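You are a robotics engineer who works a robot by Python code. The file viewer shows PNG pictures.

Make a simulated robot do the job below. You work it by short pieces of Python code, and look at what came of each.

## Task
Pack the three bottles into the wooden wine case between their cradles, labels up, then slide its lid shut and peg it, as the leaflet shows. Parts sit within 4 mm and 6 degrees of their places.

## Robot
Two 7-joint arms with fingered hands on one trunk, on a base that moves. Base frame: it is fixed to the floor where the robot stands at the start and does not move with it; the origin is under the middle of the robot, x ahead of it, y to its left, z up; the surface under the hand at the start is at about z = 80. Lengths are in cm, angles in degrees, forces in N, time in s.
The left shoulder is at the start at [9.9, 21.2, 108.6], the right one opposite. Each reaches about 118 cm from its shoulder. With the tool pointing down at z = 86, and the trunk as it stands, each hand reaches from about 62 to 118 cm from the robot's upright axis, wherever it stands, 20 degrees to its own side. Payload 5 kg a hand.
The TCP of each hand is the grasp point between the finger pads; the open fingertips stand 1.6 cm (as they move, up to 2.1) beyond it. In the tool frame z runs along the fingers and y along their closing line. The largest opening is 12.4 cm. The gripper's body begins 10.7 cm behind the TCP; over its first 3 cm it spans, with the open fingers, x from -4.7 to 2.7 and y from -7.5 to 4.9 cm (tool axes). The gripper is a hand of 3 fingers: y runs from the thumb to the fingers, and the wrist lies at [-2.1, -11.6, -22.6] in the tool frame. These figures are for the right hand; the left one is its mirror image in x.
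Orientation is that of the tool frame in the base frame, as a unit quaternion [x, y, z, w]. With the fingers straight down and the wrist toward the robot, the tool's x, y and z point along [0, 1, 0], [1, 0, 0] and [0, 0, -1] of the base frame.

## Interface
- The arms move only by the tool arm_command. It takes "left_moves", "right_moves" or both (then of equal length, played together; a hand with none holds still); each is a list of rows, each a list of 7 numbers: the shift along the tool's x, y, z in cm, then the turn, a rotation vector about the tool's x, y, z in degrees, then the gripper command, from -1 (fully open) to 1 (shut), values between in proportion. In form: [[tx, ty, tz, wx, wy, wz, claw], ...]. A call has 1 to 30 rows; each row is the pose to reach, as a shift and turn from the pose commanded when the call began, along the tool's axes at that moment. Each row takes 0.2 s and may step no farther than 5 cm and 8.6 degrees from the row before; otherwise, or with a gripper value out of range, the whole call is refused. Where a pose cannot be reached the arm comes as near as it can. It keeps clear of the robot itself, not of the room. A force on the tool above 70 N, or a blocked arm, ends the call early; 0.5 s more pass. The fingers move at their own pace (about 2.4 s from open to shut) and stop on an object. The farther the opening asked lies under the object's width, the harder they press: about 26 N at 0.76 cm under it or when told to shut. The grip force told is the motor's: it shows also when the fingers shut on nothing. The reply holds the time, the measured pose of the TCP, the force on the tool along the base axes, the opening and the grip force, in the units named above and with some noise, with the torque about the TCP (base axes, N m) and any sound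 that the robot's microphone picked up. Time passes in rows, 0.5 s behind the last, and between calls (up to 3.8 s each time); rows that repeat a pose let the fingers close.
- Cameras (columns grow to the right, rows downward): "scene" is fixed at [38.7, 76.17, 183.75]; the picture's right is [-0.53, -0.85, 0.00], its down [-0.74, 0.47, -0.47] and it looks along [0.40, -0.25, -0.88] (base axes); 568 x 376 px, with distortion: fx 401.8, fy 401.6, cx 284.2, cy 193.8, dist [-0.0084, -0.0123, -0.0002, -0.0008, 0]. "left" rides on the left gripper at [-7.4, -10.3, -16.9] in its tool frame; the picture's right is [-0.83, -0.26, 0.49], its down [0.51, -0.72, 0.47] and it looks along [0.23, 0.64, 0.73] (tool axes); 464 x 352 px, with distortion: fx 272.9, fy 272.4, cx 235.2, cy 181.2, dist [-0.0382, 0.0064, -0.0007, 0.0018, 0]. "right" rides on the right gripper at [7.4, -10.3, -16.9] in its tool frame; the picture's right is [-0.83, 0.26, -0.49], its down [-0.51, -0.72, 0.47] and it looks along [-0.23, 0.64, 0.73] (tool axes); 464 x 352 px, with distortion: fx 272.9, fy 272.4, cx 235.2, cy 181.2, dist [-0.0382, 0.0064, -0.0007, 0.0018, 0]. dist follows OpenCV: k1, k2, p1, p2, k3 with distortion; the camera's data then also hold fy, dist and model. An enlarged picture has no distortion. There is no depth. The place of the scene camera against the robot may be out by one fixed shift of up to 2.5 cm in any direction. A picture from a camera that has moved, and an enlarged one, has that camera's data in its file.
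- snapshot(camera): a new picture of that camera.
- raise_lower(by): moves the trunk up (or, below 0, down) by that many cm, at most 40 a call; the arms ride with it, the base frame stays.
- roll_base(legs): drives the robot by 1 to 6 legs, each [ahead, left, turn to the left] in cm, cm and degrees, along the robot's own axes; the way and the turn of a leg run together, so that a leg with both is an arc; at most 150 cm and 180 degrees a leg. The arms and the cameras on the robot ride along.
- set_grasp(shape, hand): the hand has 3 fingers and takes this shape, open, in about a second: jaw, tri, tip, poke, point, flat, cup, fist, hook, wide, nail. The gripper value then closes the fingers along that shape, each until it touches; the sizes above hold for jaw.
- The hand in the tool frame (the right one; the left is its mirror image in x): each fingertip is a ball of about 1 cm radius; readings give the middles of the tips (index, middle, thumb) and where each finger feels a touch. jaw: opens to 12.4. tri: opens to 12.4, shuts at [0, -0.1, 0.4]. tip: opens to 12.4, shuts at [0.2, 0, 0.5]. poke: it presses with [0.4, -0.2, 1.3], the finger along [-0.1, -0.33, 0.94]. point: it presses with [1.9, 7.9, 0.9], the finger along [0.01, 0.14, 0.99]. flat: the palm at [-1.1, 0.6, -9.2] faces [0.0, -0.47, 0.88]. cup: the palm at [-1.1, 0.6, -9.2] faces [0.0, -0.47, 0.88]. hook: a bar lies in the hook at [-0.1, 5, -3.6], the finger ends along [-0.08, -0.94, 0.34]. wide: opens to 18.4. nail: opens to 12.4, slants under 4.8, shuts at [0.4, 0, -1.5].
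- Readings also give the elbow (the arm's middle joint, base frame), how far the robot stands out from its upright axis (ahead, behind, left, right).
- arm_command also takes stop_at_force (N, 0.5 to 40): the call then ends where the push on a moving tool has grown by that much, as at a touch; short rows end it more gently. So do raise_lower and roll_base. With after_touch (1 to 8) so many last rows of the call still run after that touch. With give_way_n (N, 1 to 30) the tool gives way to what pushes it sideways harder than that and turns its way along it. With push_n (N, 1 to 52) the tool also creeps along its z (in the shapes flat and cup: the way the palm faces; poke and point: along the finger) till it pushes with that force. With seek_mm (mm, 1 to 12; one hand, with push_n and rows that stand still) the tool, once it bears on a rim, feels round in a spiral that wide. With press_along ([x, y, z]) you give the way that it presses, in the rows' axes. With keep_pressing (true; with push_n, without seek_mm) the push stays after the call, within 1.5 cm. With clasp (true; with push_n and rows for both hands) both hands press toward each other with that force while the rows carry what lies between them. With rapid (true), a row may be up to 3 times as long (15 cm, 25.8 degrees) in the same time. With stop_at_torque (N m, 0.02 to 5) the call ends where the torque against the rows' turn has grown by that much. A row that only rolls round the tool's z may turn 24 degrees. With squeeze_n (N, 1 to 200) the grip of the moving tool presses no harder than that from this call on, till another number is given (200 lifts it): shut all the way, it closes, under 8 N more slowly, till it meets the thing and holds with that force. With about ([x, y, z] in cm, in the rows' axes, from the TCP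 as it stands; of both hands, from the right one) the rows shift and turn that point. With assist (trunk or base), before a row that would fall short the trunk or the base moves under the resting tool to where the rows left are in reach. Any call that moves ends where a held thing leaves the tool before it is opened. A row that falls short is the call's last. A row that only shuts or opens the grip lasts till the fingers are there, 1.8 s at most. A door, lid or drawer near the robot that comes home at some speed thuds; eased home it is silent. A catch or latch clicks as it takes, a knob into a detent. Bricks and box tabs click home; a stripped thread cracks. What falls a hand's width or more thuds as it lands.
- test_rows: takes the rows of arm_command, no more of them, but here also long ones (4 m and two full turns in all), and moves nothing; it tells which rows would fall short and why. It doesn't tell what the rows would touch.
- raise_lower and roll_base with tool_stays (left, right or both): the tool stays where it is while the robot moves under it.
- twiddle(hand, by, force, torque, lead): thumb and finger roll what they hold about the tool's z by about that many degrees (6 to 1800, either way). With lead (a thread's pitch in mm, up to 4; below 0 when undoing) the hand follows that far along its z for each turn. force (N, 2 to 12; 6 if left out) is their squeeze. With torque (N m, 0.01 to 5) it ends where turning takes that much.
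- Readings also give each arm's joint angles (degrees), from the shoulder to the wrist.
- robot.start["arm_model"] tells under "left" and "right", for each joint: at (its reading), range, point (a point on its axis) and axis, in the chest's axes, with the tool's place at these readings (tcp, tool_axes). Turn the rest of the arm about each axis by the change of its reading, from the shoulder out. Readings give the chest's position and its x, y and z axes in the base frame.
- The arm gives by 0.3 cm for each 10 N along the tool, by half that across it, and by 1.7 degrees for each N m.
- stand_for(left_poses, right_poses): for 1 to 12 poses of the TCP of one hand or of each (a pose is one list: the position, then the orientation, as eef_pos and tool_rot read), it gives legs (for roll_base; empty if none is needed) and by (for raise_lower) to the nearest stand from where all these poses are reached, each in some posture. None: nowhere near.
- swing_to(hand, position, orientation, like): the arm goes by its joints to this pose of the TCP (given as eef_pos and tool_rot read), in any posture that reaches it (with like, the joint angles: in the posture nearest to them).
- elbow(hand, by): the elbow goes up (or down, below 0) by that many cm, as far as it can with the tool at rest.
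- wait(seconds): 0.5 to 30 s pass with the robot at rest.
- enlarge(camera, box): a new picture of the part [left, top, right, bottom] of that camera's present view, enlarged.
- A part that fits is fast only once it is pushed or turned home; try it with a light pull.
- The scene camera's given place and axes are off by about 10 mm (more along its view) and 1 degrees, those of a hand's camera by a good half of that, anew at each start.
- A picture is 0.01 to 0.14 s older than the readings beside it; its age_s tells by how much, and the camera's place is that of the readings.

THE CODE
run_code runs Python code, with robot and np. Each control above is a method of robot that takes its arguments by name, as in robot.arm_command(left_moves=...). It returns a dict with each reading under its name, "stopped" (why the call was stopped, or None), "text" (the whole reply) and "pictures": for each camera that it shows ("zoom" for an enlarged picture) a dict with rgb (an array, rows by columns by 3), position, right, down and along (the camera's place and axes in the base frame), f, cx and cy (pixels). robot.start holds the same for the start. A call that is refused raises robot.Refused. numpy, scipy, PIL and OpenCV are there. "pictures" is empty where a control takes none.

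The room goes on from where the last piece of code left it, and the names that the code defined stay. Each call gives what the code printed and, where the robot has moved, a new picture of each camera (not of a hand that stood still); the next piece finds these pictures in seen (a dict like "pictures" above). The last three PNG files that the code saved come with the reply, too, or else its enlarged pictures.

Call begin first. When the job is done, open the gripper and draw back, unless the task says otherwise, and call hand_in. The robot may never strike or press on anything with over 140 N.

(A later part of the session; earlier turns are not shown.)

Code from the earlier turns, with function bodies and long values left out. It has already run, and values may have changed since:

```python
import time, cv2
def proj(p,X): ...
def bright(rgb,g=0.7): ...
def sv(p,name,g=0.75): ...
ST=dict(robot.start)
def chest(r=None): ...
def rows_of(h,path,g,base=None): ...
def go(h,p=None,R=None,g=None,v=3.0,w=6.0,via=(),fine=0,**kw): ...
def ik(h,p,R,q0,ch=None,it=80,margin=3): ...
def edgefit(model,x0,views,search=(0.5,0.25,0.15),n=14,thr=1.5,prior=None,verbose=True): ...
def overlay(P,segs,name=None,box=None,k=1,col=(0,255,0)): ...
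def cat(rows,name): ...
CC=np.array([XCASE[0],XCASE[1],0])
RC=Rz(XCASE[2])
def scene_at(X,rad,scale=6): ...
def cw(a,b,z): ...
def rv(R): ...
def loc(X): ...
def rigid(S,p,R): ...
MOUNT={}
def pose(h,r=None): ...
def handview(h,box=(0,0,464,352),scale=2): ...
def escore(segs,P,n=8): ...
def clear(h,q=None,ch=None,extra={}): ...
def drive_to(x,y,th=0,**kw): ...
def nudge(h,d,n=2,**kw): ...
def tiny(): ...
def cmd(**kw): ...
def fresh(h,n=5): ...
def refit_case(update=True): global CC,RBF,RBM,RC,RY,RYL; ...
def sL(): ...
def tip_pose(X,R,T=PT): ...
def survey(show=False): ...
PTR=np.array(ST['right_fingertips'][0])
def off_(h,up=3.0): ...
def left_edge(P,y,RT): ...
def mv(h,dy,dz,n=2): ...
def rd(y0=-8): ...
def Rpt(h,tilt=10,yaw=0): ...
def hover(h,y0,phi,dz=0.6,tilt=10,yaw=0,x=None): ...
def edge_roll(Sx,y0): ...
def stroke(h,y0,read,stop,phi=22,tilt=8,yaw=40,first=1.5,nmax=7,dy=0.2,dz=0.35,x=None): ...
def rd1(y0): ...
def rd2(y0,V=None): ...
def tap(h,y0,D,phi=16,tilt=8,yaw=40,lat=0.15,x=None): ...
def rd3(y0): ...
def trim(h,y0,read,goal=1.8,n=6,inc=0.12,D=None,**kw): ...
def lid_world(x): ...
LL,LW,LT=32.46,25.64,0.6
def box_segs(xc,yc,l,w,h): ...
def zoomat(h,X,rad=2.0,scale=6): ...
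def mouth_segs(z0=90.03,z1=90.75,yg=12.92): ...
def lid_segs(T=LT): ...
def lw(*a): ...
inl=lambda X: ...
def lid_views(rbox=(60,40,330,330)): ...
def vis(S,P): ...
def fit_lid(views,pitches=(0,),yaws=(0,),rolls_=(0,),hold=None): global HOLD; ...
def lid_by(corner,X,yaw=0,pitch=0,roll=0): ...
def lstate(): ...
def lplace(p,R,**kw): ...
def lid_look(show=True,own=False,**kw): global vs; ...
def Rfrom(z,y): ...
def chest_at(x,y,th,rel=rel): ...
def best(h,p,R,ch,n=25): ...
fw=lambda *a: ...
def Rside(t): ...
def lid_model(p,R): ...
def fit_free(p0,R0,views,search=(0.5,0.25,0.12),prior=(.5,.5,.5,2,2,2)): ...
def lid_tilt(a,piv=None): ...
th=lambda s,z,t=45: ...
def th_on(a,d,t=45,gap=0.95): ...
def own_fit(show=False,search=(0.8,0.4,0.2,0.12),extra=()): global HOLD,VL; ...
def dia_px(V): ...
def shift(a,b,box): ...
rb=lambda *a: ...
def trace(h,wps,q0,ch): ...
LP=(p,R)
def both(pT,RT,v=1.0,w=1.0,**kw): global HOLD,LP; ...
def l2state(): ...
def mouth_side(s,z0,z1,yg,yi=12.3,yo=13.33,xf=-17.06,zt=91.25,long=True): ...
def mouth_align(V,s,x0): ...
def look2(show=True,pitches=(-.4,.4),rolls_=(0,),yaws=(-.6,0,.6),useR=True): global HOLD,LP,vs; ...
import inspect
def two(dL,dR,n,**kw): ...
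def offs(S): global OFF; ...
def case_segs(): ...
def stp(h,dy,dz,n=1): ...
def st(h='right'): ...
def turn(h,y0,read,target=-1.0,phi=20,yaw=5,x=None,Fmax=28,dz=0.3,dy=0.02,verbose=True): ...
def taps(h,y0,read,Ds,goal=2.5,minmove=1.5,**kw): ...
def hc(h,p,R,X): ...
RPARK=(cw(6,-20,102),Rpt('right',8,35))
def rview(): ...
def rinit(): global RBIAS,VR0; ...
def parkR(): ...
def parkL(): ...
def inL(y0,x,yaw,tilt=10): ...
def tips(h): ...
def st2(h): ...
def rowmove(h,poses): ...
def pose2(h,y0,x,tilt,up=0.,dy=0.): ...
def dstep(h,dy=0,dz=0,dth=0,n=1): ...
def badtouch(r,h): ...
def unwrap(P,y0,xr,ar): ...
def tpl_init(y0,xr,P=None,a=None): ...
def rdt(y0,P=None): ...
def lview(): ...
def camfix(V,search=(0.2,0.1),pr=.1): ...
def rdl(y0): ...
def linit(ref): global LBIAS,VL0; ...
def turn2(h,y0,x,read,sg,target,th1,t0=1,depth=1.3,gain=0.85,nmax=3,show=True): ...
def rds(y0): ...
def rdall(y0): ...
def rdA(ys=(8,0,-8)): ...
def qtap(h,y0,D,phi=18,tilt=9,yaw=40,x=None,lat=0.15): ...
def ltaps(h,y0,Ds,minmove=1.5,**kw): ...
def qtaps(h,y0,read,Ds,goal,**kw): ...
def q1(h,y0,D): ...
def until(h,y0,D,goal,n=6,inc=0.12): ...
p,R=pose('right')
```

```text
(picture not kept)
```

```python
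S=survey(); V=scene_at(cw(-22,0,90),26,6)
LPF=fit_free(*LP,[V]); p,R=LPF; print('near',loc(p+R@[0,0,-LT]),'far',loc(p+R@[LL,0,-LT]),rv(RC.T@R))
for bx,by in((-20,40),(-16,45),(-24,45)):
  for yaw in(65,80):
    ch=chest(); d=np.array([bx-1.38,by-32.86,0]); ch2=(ch[0]+d,ch[1]); R=Rpt('right',12,yaw); print(bx,by,yaw)
    trace('right',[(pose('right')[0]+d,pose('right')[1]),tip_pose(cw(-42,0,100),R,PTR),tip_pose(cw(-42,0,89),R,PTR),tip_pose(cw(-17.5,0,89),R,PTR)],ST['right_joint angles'],ch2)
cat([[overlay(V,vis(lid_model(*LPF),V)),scene_at(cw(11,0,89),14,6)['rgb']]],'a.png')
```

```text
case step [ 0.01 -0.    0.01] now [80.99 35.54  0.  ] 0.87
necks [0.04  nan] t 3826.3 L,M,R roll(+right), x: [(-2.3, -0.05, 7588), (-2.2, 0.04, 7648), (1.2, 0.09, 7701)]
n 143 med 0.2 x [ 0.09 -0.21 -0.37 -0.33 -0.66  0.04]
near [-39.99   0.23  89.58] far [-7.54 -0.14 89.92] [ 0.2  -0.59 -0.65]
-20 40 65
True [ 96.  48. -54. 136.  70. -99.  52.] {}
True [ 86.  50. -60. 137.  57. -91.  50.] {}
True [ 94.  37. -61.  99.  60. -83.  28.] {}
-20 40 80
True [  97.   44.  -56.  138.   67. -107.   70.] {}
True [ 88.  46. -63. 139.  52. -99.  68.] {}
True [ 95.  36. -63. 102.  54. -88.  46.] {}
-16 45 65
False [ 95.  57. -51. 141.  75. -96.  50.] {}
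False [ 89.  61. -64. 141.  61. -84.  49.] {}
True [ 96.  46. -65. 107.  64. -80.  29.] {}
-16 45 80
False [  97.   52.  -54.  141.   73. -105.   68.] {}
False [ 89.  55. -64. 141.  58. -94.  67.] {}
False [ 95.  44. -64. 110.  57. -86.  48.] {}
-24 45 65
True [ 95.  53. -52. 131.  72. -95.  43.] {}
True [ 85.  55. -57. 132.  60. -86.  42.] {}
True [ 95.  38. -59.  93.  62. -81.  20.] {}
-24 45 80
True [  96.   50.  -54.  134.   67. -102.   61.] {}
True [ 86.  52. -60. 134.  55. -94.  60.] {}
True [ 95.  37. -61.  96.  55. -85.  39.] {}
at 3826 s; pictures: a.png
```

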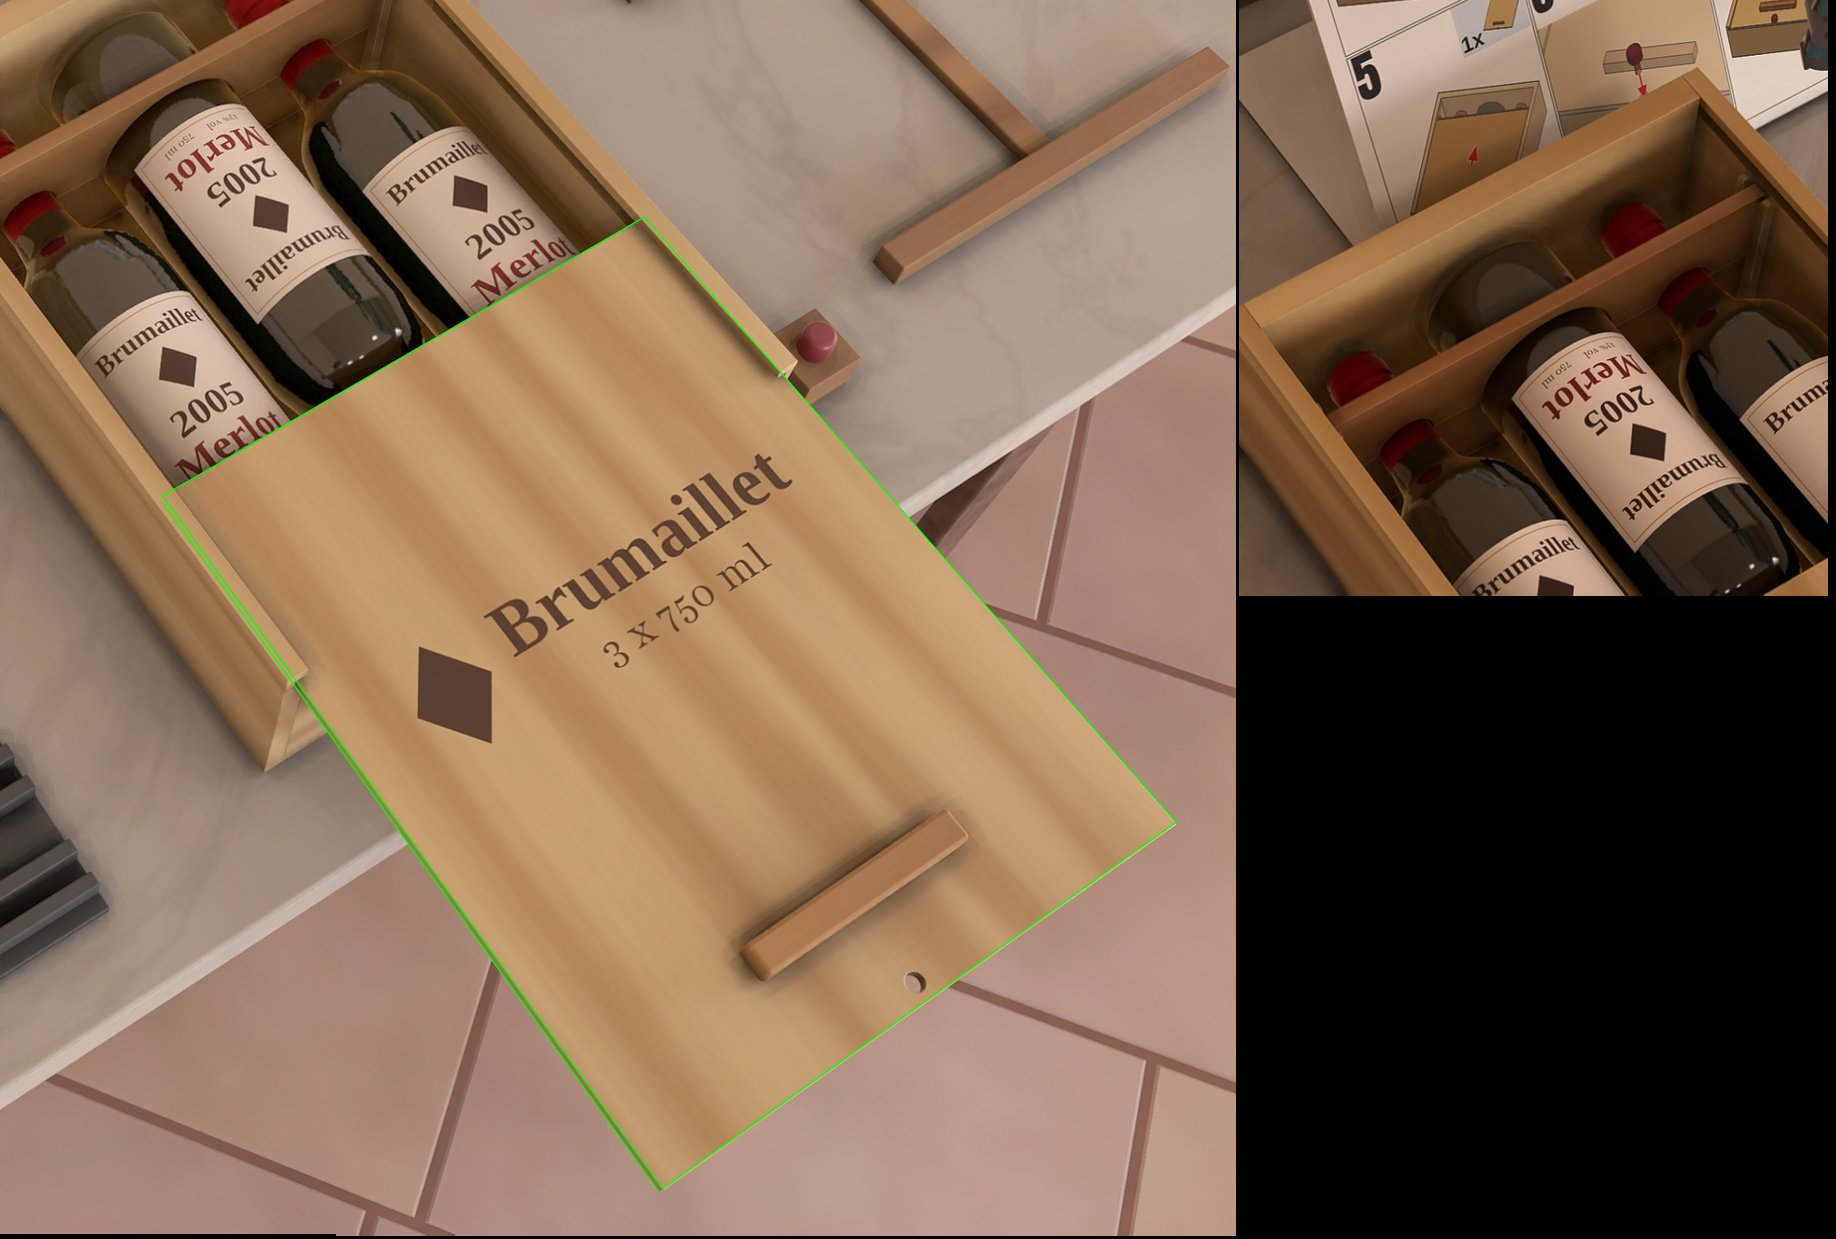

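```python
fresh('right',2); V=handview('right',(20,0,260,230),4); d=camfix(V,(0.4,0.2,0.1),.3); V['position']=V['position']-d; print(d)
Sx=scene_at(cw(10,0,89),15,6)
def cr(x): return rigid(np.array([[[x[0],-10.5,x[2]+x[3]],[x[0],10.5,x[2]-x[3]]],[[x[1],-10.5,x[2]+x[3]],[x[1],10.5,x[2]-x[3]]]]),CC,RC)
best=[]
for x0 in(9.9,10.1,10.3):
    x=edgefit(lambda x:cr(x+[x0,x0+0.8,89.85,0]),np.zeros(4),[Sx,V],search=(0.3,0.15,0.08),n=40,prior=[1,1,1,.2],verbose=False)+[x0,x0+0.8,89.85,0]
    best.append((sum(escore(list(cr(x)),P,n=40) for P in(Sx,V)),x)); print(int(best[-1][0]),x.round(2))
x=max(best,key=lambda t:t[0])[1]
cat([[overlay(Sx,list(cr(x))),overlay(V,list(cr(x)))]],'a.png')
```

```text
[-0.03 -0.07  0.02]
7231 [10.16 11.   89.39  0.02]
7231 [10.16 11.   89.39  0.02]
5463 [10.35 11.04 89.31  0.02]
at 3827 s; pictures: scene, a.png
```

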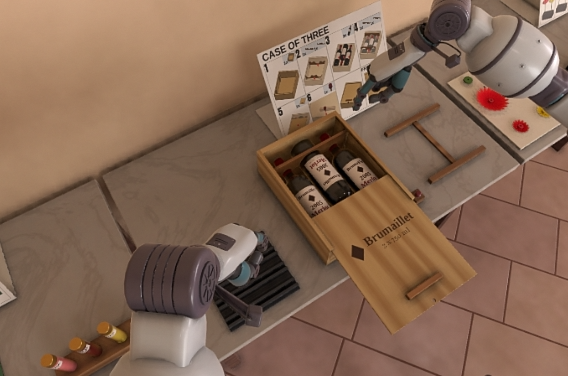

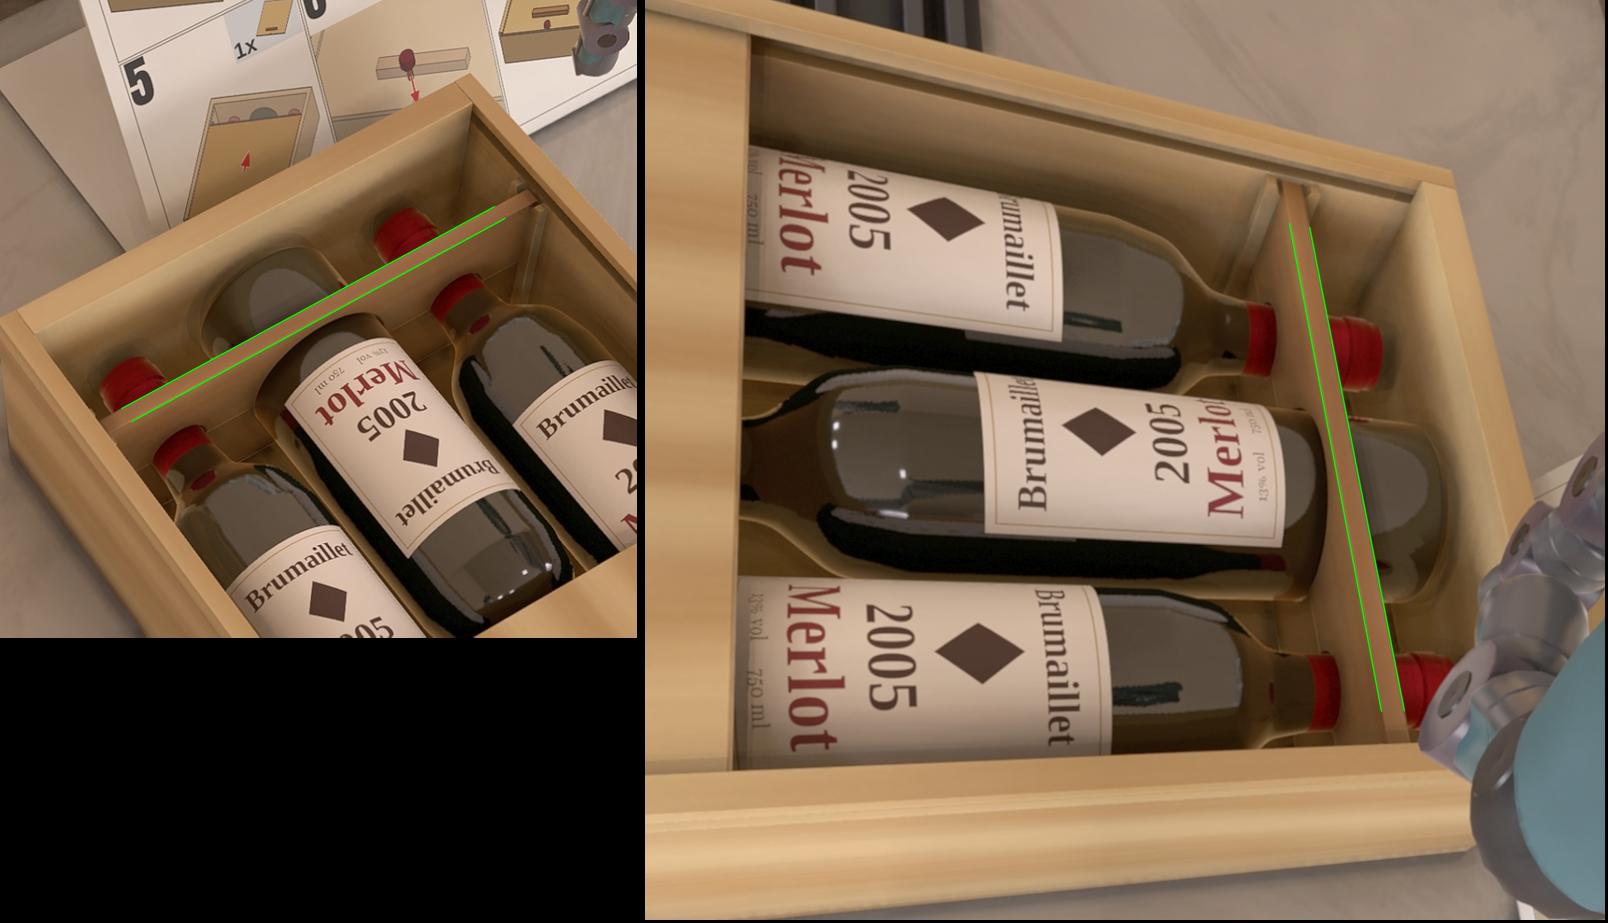

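```python
r=go('right',cw(-4,-10,108),Rpt('right',12,60)); print(r['stopped'])
drive_to(-30,38,0); fresh('left',1); fresh('right',2)
RP=Rpt('right',12,72)
trace('right',[pose('right'),tip_pose(cw(-44,0.1,100),RP,PTR),tip_pose(cw(-42,0.1,89),RP,PTR),tip_pose(cw(-17.5,0,89),RP,PTR)],ST['right_joint angles'],chest())
r=go('right',*tip_pose(cw(-44,0.1,100),RP,PTR)); print(r['stopped'])
r=go('right',*tip_pose(cw(-43,0.1,88.7),RP,PTR),v=2,fine=1); print(r['stopped'],st('right'),ST['right_joint angles'])
print(rdA()); sv(scene_at(cw(-38,0,90),12,6),'a.png')
```

```text
None
drive None [-29.75, 38.03, 0.2] dt 2.799999999999727
True [  98.   42.  -57.  126.   65. -100.   54.] {}
True [ 90.  43. -63. 123.  55. -91.  51.] {}
True [ 99.  28. -63.  82.  57. -81.  28.] {}
None
None t=3838.5 tip=[-43.09   0.16  88.72] F=[-0.3, 0.2, -0.4] touch=[] [89.1, 43.0, -62.0, 124.6, 54.7, -91.8, 51.5]
[-2.3, -2.4, 0.8]
at 3838 s; pictures: scene, right, left, a.png
```

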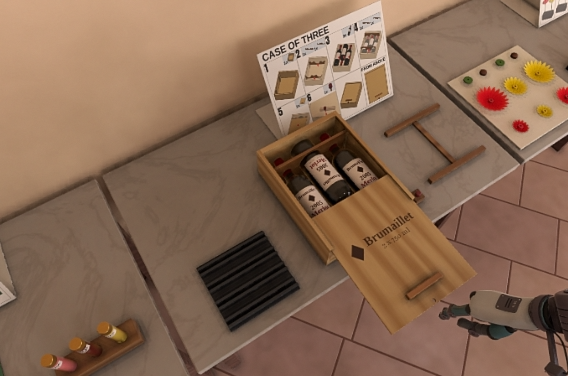

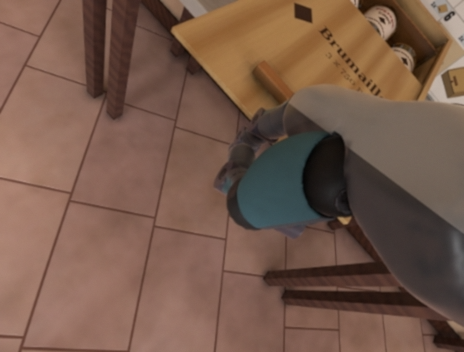

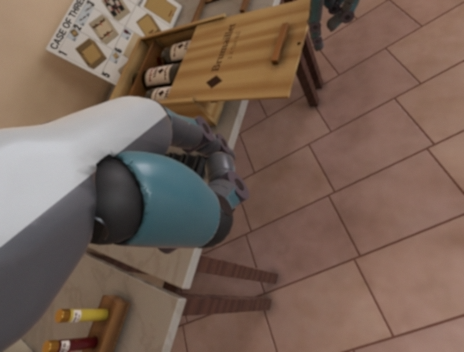

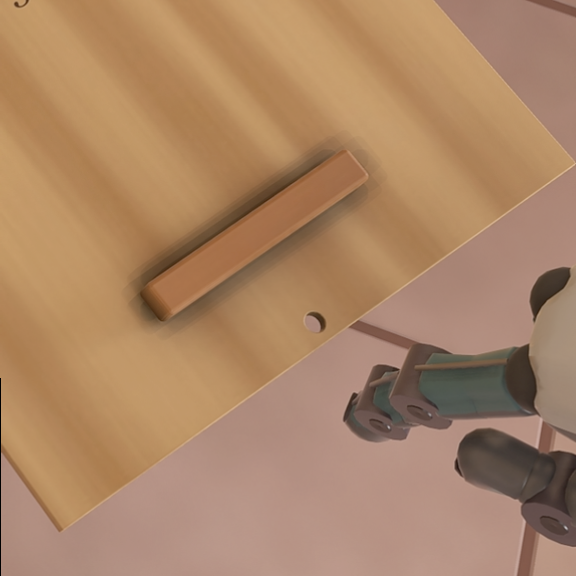

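```python
LS=(cw(-26,34,90),None)
for yaw,t,P in((40,-20,(-30,26,96)),(30,-25,(-32,26,95)),(40,-10,(-30,30,98))):
    R=Rpt('left',t,yaw); q,ok=ik('left',cw(*P),R,ST['left_joint angles']); print(yaw,t,P,ok,q.round(0),*hc('left',cw(*P),R,[cw(-41,0,90),cw(-17,0,90)]),clear('left',q))
Z=zoomat('left',cw(-41,0,90),9); 
def mark(Z,pts):
    im=Z['rgb'].copy()
    for X in pts:
        u,v=proj(Z,X)[0]; cv2.circle(im,(int(u),int(v)),4,(0,255,0),1)
    return im
p,R=pose('right'); cat([[overlay(Z,vis(lid_model(*LPF),Z)),mark(Z,[p+R@PTR,cw(-40,0.2,89.9)])]],'a.png')
```

```text
40 -20 (-30, 26, 96) True [ 77.  53. -39. 100.  86. -52. -21.] [[451.  76.]
 [272. 124.]] [-45.6  33.1 108.4] {}
30 -25 (-32, 26, 95) True [ 73.  54. -36.  97. 101. -53. -39.] [[388.  94.]
 [243. 150.]] [-46.6  36.6 106. ] {}
40 -10 (-30, 30, 98) True [ 83.  53. -41.  96.  85. -65. -20.] [[445.  49.]
 [270.  92.]] [-44.1  35.3 112.9] {}
at 3838 s; pictures: a.png
```

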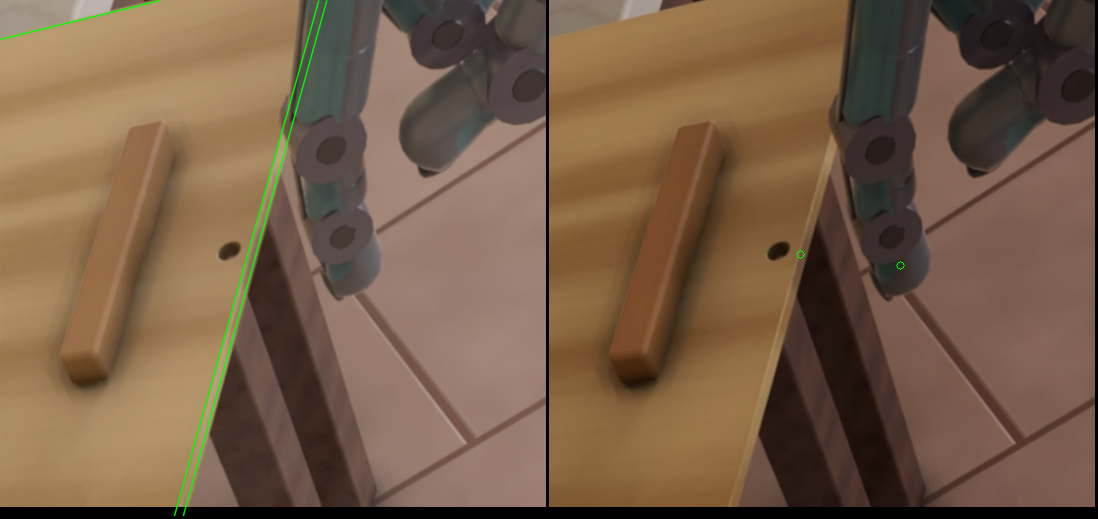

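```python
def push(xs,z,y=0.1,back=None):
    zz=z if hasattr(z,'__len__') else [z]*len(xs)
    path=[tip_pose(cw(x,y,q),RP,PTR) for x,q in zip(xs,zz)]
    r=cmd(right_moves=rows_of('right',path,-1)); print(r['stopped'],st('right')); return r
t=robot.test_rows(right_moves=rows_of('right',[tip_pose(cw(x,0,88.9),RP,PTR) for x in np.linspace(-42,-17,12)],-1)); print(t['text'][:200])
r=go('right',*tip_pose(cw(-41.8,0.1,88.8),RP,PTR),fine=1); fresh('right',1); print(st('right'))
r=push([-41.2,-40.2,-39,-38],88.8); r=push([-38.8,-39.3],88.8)
print(rdA()); V=scene_at(cw(-20,0,90),26,6); LPF=fit_free(LPF[0]+RC@[2.8,0,0],LPF[1],[V],search=(0.8,0.4,0.15),prior=(1,.3,.3,1,1,1)); p,R=LPF; print('near',loc(p+R@[0,0,-LT]),'far',loc(p+R@[LL,0,-LT]),rv(RC.T@R)); cat([[overlay(V,vis(lid_model(*LPF),V))]],'a.png')
```

```text
every row is in reach
right fingertips at the last pose, as now bent (base frame): [[63.9, 35.4, 88.8], [58.4, 30.0, 97.5], [60.6, 34.7, 92.8]]
t=3840.1 tip=[-41.85   0.08  88.78] F=[0.21, -0.08, 0.2] touch=[]
None t=3841.4 tip=[-37.87   0.33  88.8 ] F=[-1.0, 0.3, 0.0] touch=[True, False, False]
None t=3842.9 tip=[-39.35   0.2   88.83] F=[0.3, -1.1, -0.2] touch=[]
[-2.5, -2.7, 1.1]
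n 164 med 0.25 x [ 0.53 -0.03  0.04 -0.11  0.21  0.65]
near [-36.67   0.01  89.68] far [-4.21  0.01 89.89] [ 0.09 -0.38  0.  ]
at 3843 s; pictures: scene, right, a.png
```

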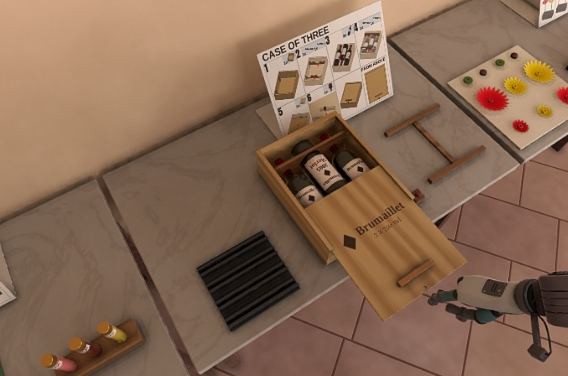

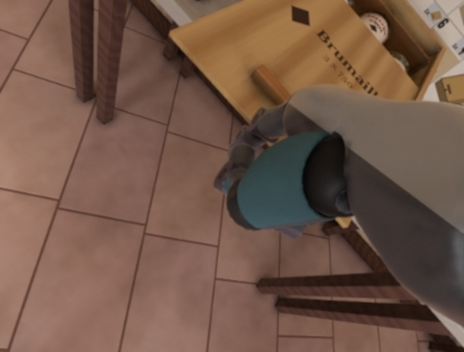

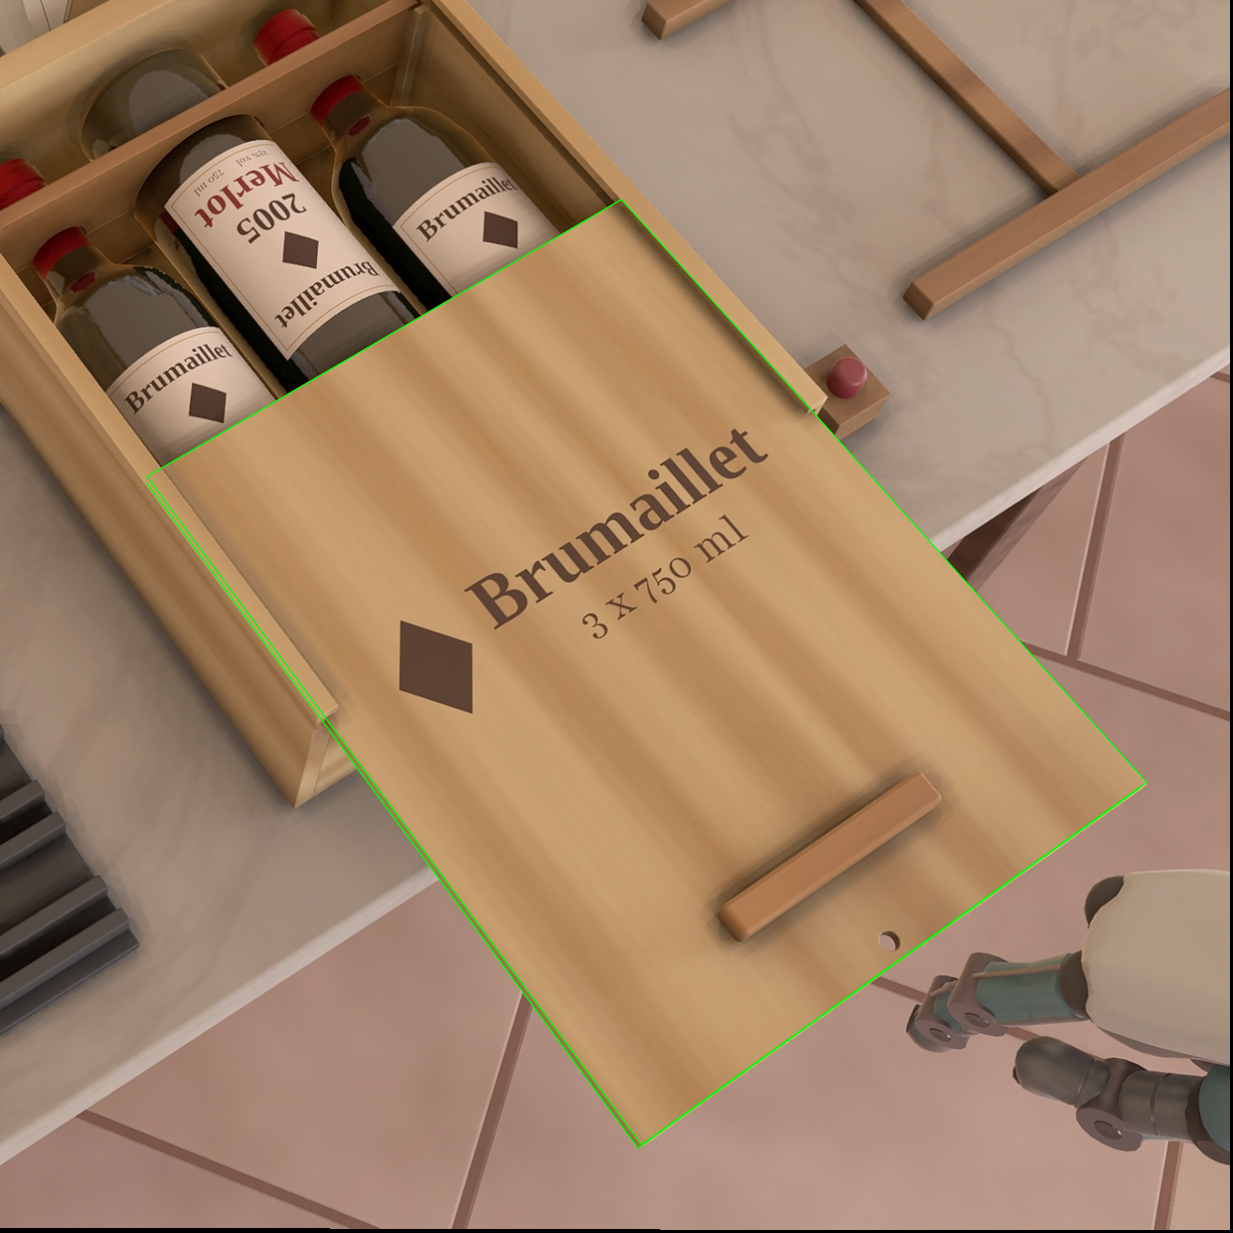

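```python
r=go('right',*tip_pose(cw(-38.4,0,88.85),RP,PTR))
r=push([-37.6,-36,-33.5,-31,-28.5,-26.2,-24.6,-23.4,-22.3,-21.3],list(np.linspace(88.85,89.05,10)),y=0); r=push([-22.2,-22.6],89.05,y=0)
V=scene_at(cw(0,0,90),26,6); LPF=fit_free(np.r_[cw(-20.1,0,89.95+LT)],RC,[V],search=(0.6,0.3,0.15),prior=(1,.2,.1,.3,.3,.5)); p,R=LPF; print('near',loc(p+R@[0,0,-LT]),'far',loc(p+R@[LL,0,-LT]),rv(RC.T@R)); cat([[overlay(V,vis(lid_model(*LPF),V))]],'a.png')
```

```text
None t=3846.2 tip=[-21.37   0.14  89.13] F=[-1.4, 0.6, 0.7] touch=[True, False, False]
None t=3847.5 tip=[-22.79   0.16  89.08] F=[-0.5, -0.6, 0.2] touch=[]
n 152 med 0.17 x [-0.3   0.12  0.09 -0.01  0.24 -0.1 ]
near [-20.4    0.16  90.1 ] far [12.06  0.1  89.97] [-0.01  0.24 -0.1 ]
at 3848 s; pictures: scene, right, a.png
```

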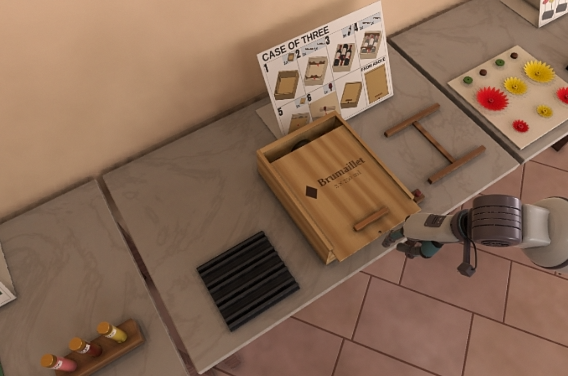

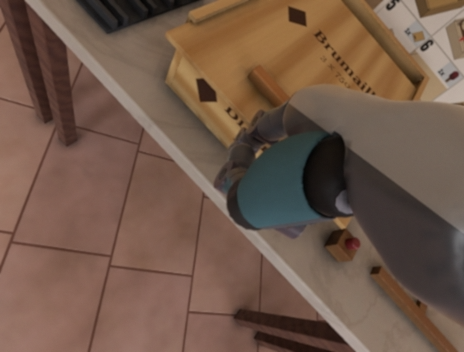

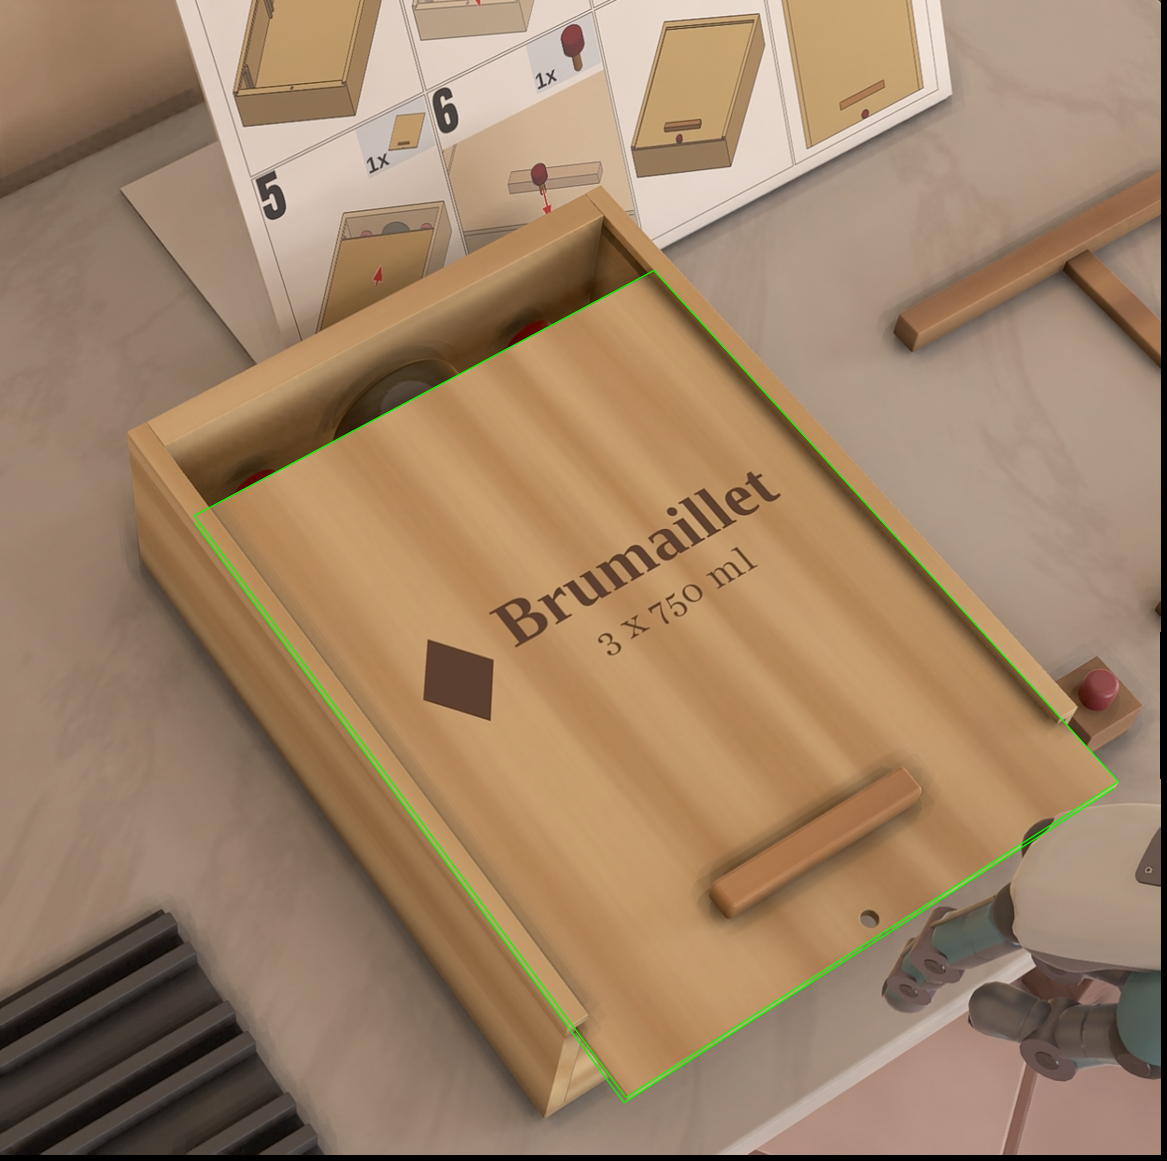

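```python
r=go('right',*tip_pose(cw(-21.8,0,89.05),RP,PTR))
r=push([-21.1,-20.1,-19.1,-18.3,-17.8,-17.4],89.05,y=0); print(r.get('right_touch')); r=push([-18.8,-20],89.05,y=0)
r=go('right',*tip_pose(cw(-27,-10,97),RP,PTR))
Z=[scene_at(cw(-16.3,0,90.5),2.5,6),scene_at(cw(-17,12.7,90.4),2.5,6),scene_at(cw(-17,-12.7,90.4),2.5,6),scene_at(cw(15.6,0,90.4),2.5,6)]
cat([[cv2.resize(bright(z['rgb']),None,fx=3.5,fy=3.5,interpolation=cv2.INTER_CUBIC) for z in Z]],'a.png')
```

```text
None t=3849.8 tip=[-17.91   0.01  89.13] F=[-4.7, -0.5, 0.7] touch=[True, False, False]
[[1.43, 8.44, -0.37], None, None]
None t=3851.4 tip=[-19.77  -0.2   89.02] F=[0.7, 0.3, 0.4] touch=[]
at 3853 s; pictures: scene, right, a.png
```

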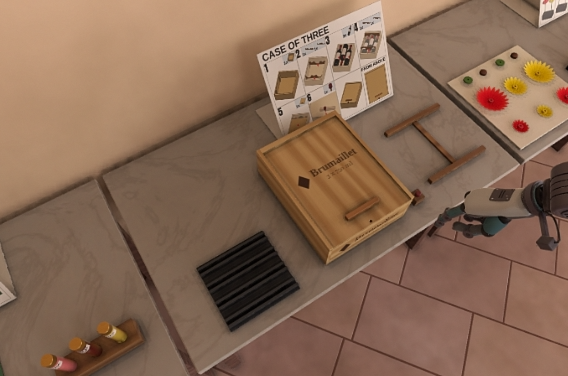

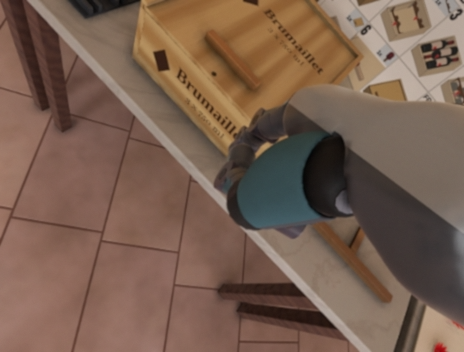

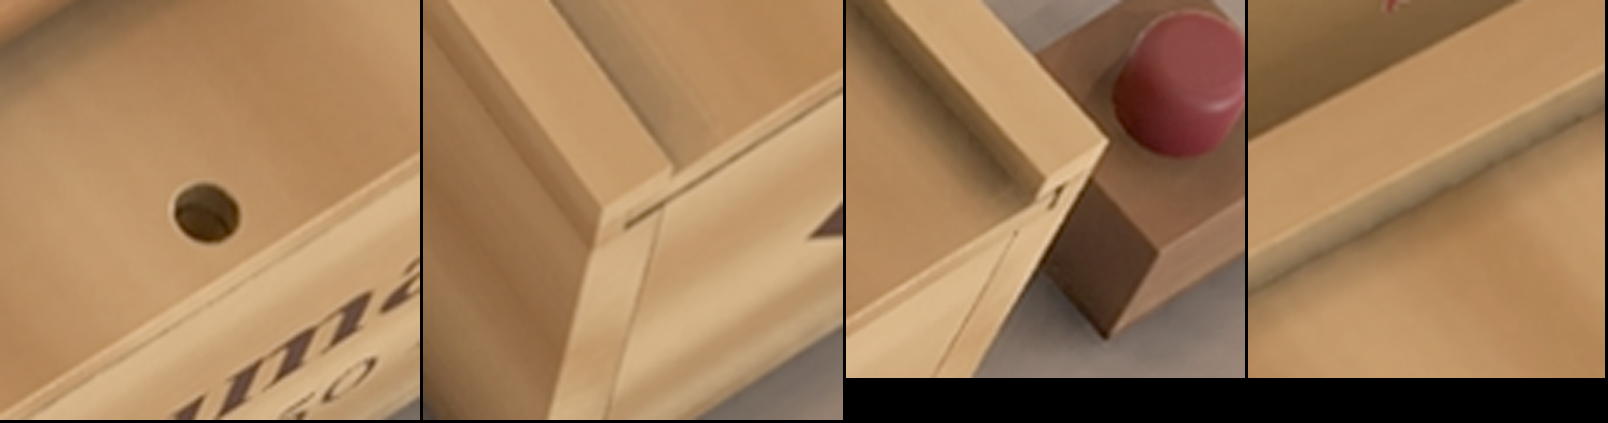

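```python
S=refit_case()
def cam_at(h,C,R): return np.array(C)-R@MOUNT[h][0],R
T=cam_at('right',cw(-16.28,0,116),RP); print(loc(T[0]),loc(T[0]+RP@PTR))
trace('right',[pose('right'),T],ST['right_joint angles'],chest())
p,R=pose('right'); r=go('right',*T,via=[(p+[0,0,3],R)],fine=1); print(r['stopped']); fresh('right',3)
Z=zoomat('right',cw(-16.28,0,90.5),2.5); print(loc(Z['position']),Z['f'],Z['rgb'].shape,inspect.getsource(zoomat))
cat([[cv2.resize(bright(Z['rgb']),None,fx=3,fy=3,interpolation=cv2.INTER_CUBIC)]],'a.png')
```

```text
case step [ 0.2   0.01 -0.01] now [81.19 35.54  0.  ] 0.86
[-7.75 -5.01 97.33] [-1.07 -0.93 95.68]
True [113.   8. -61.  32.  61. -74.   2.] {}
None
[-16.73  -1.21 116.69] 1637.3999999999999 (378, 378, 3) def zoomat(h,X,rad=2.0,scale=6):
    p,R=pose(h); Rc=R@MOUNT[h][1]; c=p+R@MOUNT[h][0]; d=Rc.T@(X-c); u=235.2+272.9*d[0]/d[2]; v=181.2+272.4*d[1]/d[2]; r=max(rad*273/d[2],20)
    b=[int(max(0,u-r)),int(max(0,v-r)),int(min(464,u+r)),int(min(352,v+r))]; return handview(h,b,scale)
at 3858 s; pictures: scene, right, a.png
```

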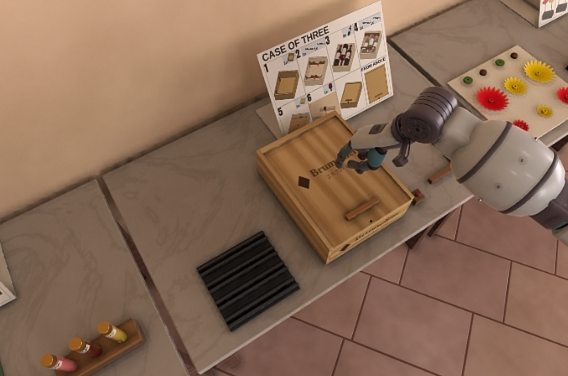

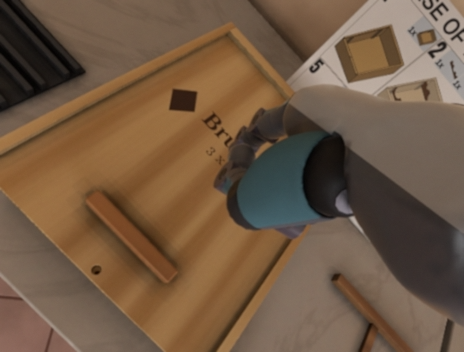

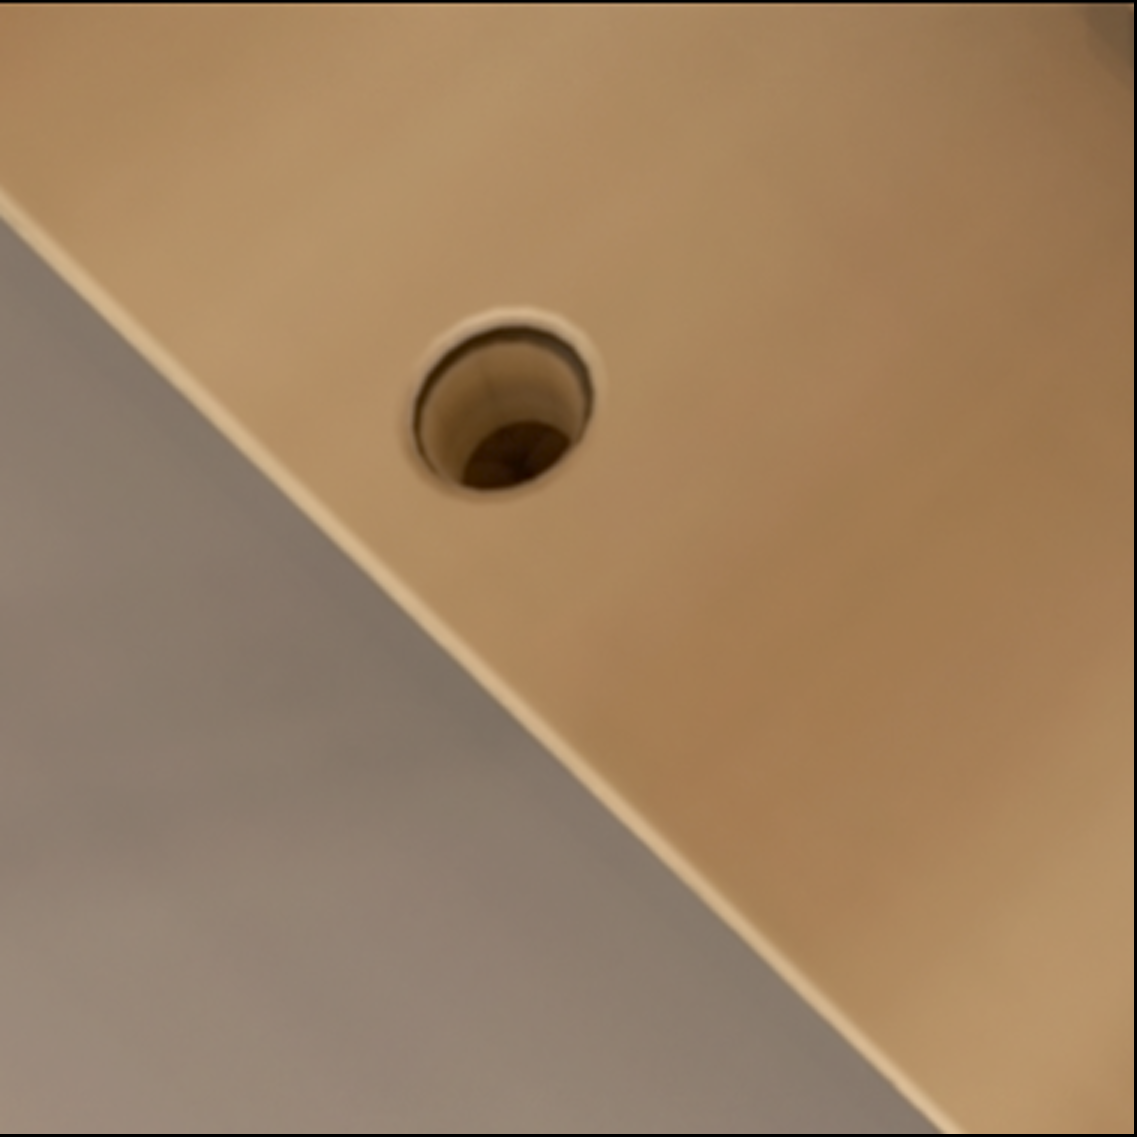

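```python
def rect(P,x0,y0,z,half=1.2,px=250):
    g=np.arange(-half,half,1/px); Y,X=np.meshgrid(-g,-g)   # up = +x, left = +y
    W=CC+np.stack([x0+X,y0+Y,np.full_like(X,z)],-1)@RC.T
    uv=proj(P,W.reshape(-1,3)).reshape(*X.shape,2).astype(np.float32); return cv2.remap(P['rgb'],uv[...,0],uv[...,1],cv2.INTER_CUBIC)
def holec(P,z=90.55,x0=-16.3,y0=0):
    im=rect(P,x0,y0,z,0.9,200)[...,0].astype(float); bg=np.median(im[:40]); m=(im<bg*0.8).astype(np.uint8); m[-50:]=0
    n,l,s,c=cv2.connectedComponentsWithStats(m); pts=np.argwhere(m>0); hull=cv2.convexHull(pts[:,::-1].astype(np.int32)); (u,v),r_=cv2.minEnclosingCircle(hull)
    return np.array([x0+0.9-v/200,y0+0.9-u/200]).round(3),round(r_/100,3)
Sx=scene_at(cw(-16.3,0,90.5),2.5,6); print(holec(Sx))
ims=[rect(Z,-16.3,0,90.55)]
for it in range(2):
    c=loc(Z['position']); r=nudge('right',RC@[-16.4-c[0],0.0-c[1],0]); fresh('right',2); Z=zoomat('right',cw(-16.28,0,90.5),2.5); print(loc(Z['position']),holec(Z))
ims+=[rect(Z,-16.3,0,90.55),rect(Sx,-16.3,0,90.55)]
Sc=scene_at(cw(0,0,88),21,6)
cat([[bright(i) for i in ims],[overlay(Sc,list(rigid(case_segs(),CC,RC)))]],'a.png')
```

```text
(array([-16.25,   0.02]), 0.821)
[-16.43  -0.01 116.48] (array([-16.27,  -0.11]), 0.777)
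[-16.35   0.04 116.73] (array([-16.23,  -0.07]), 0.779)
at 3862 s; pictures: scene, right, a.png
```

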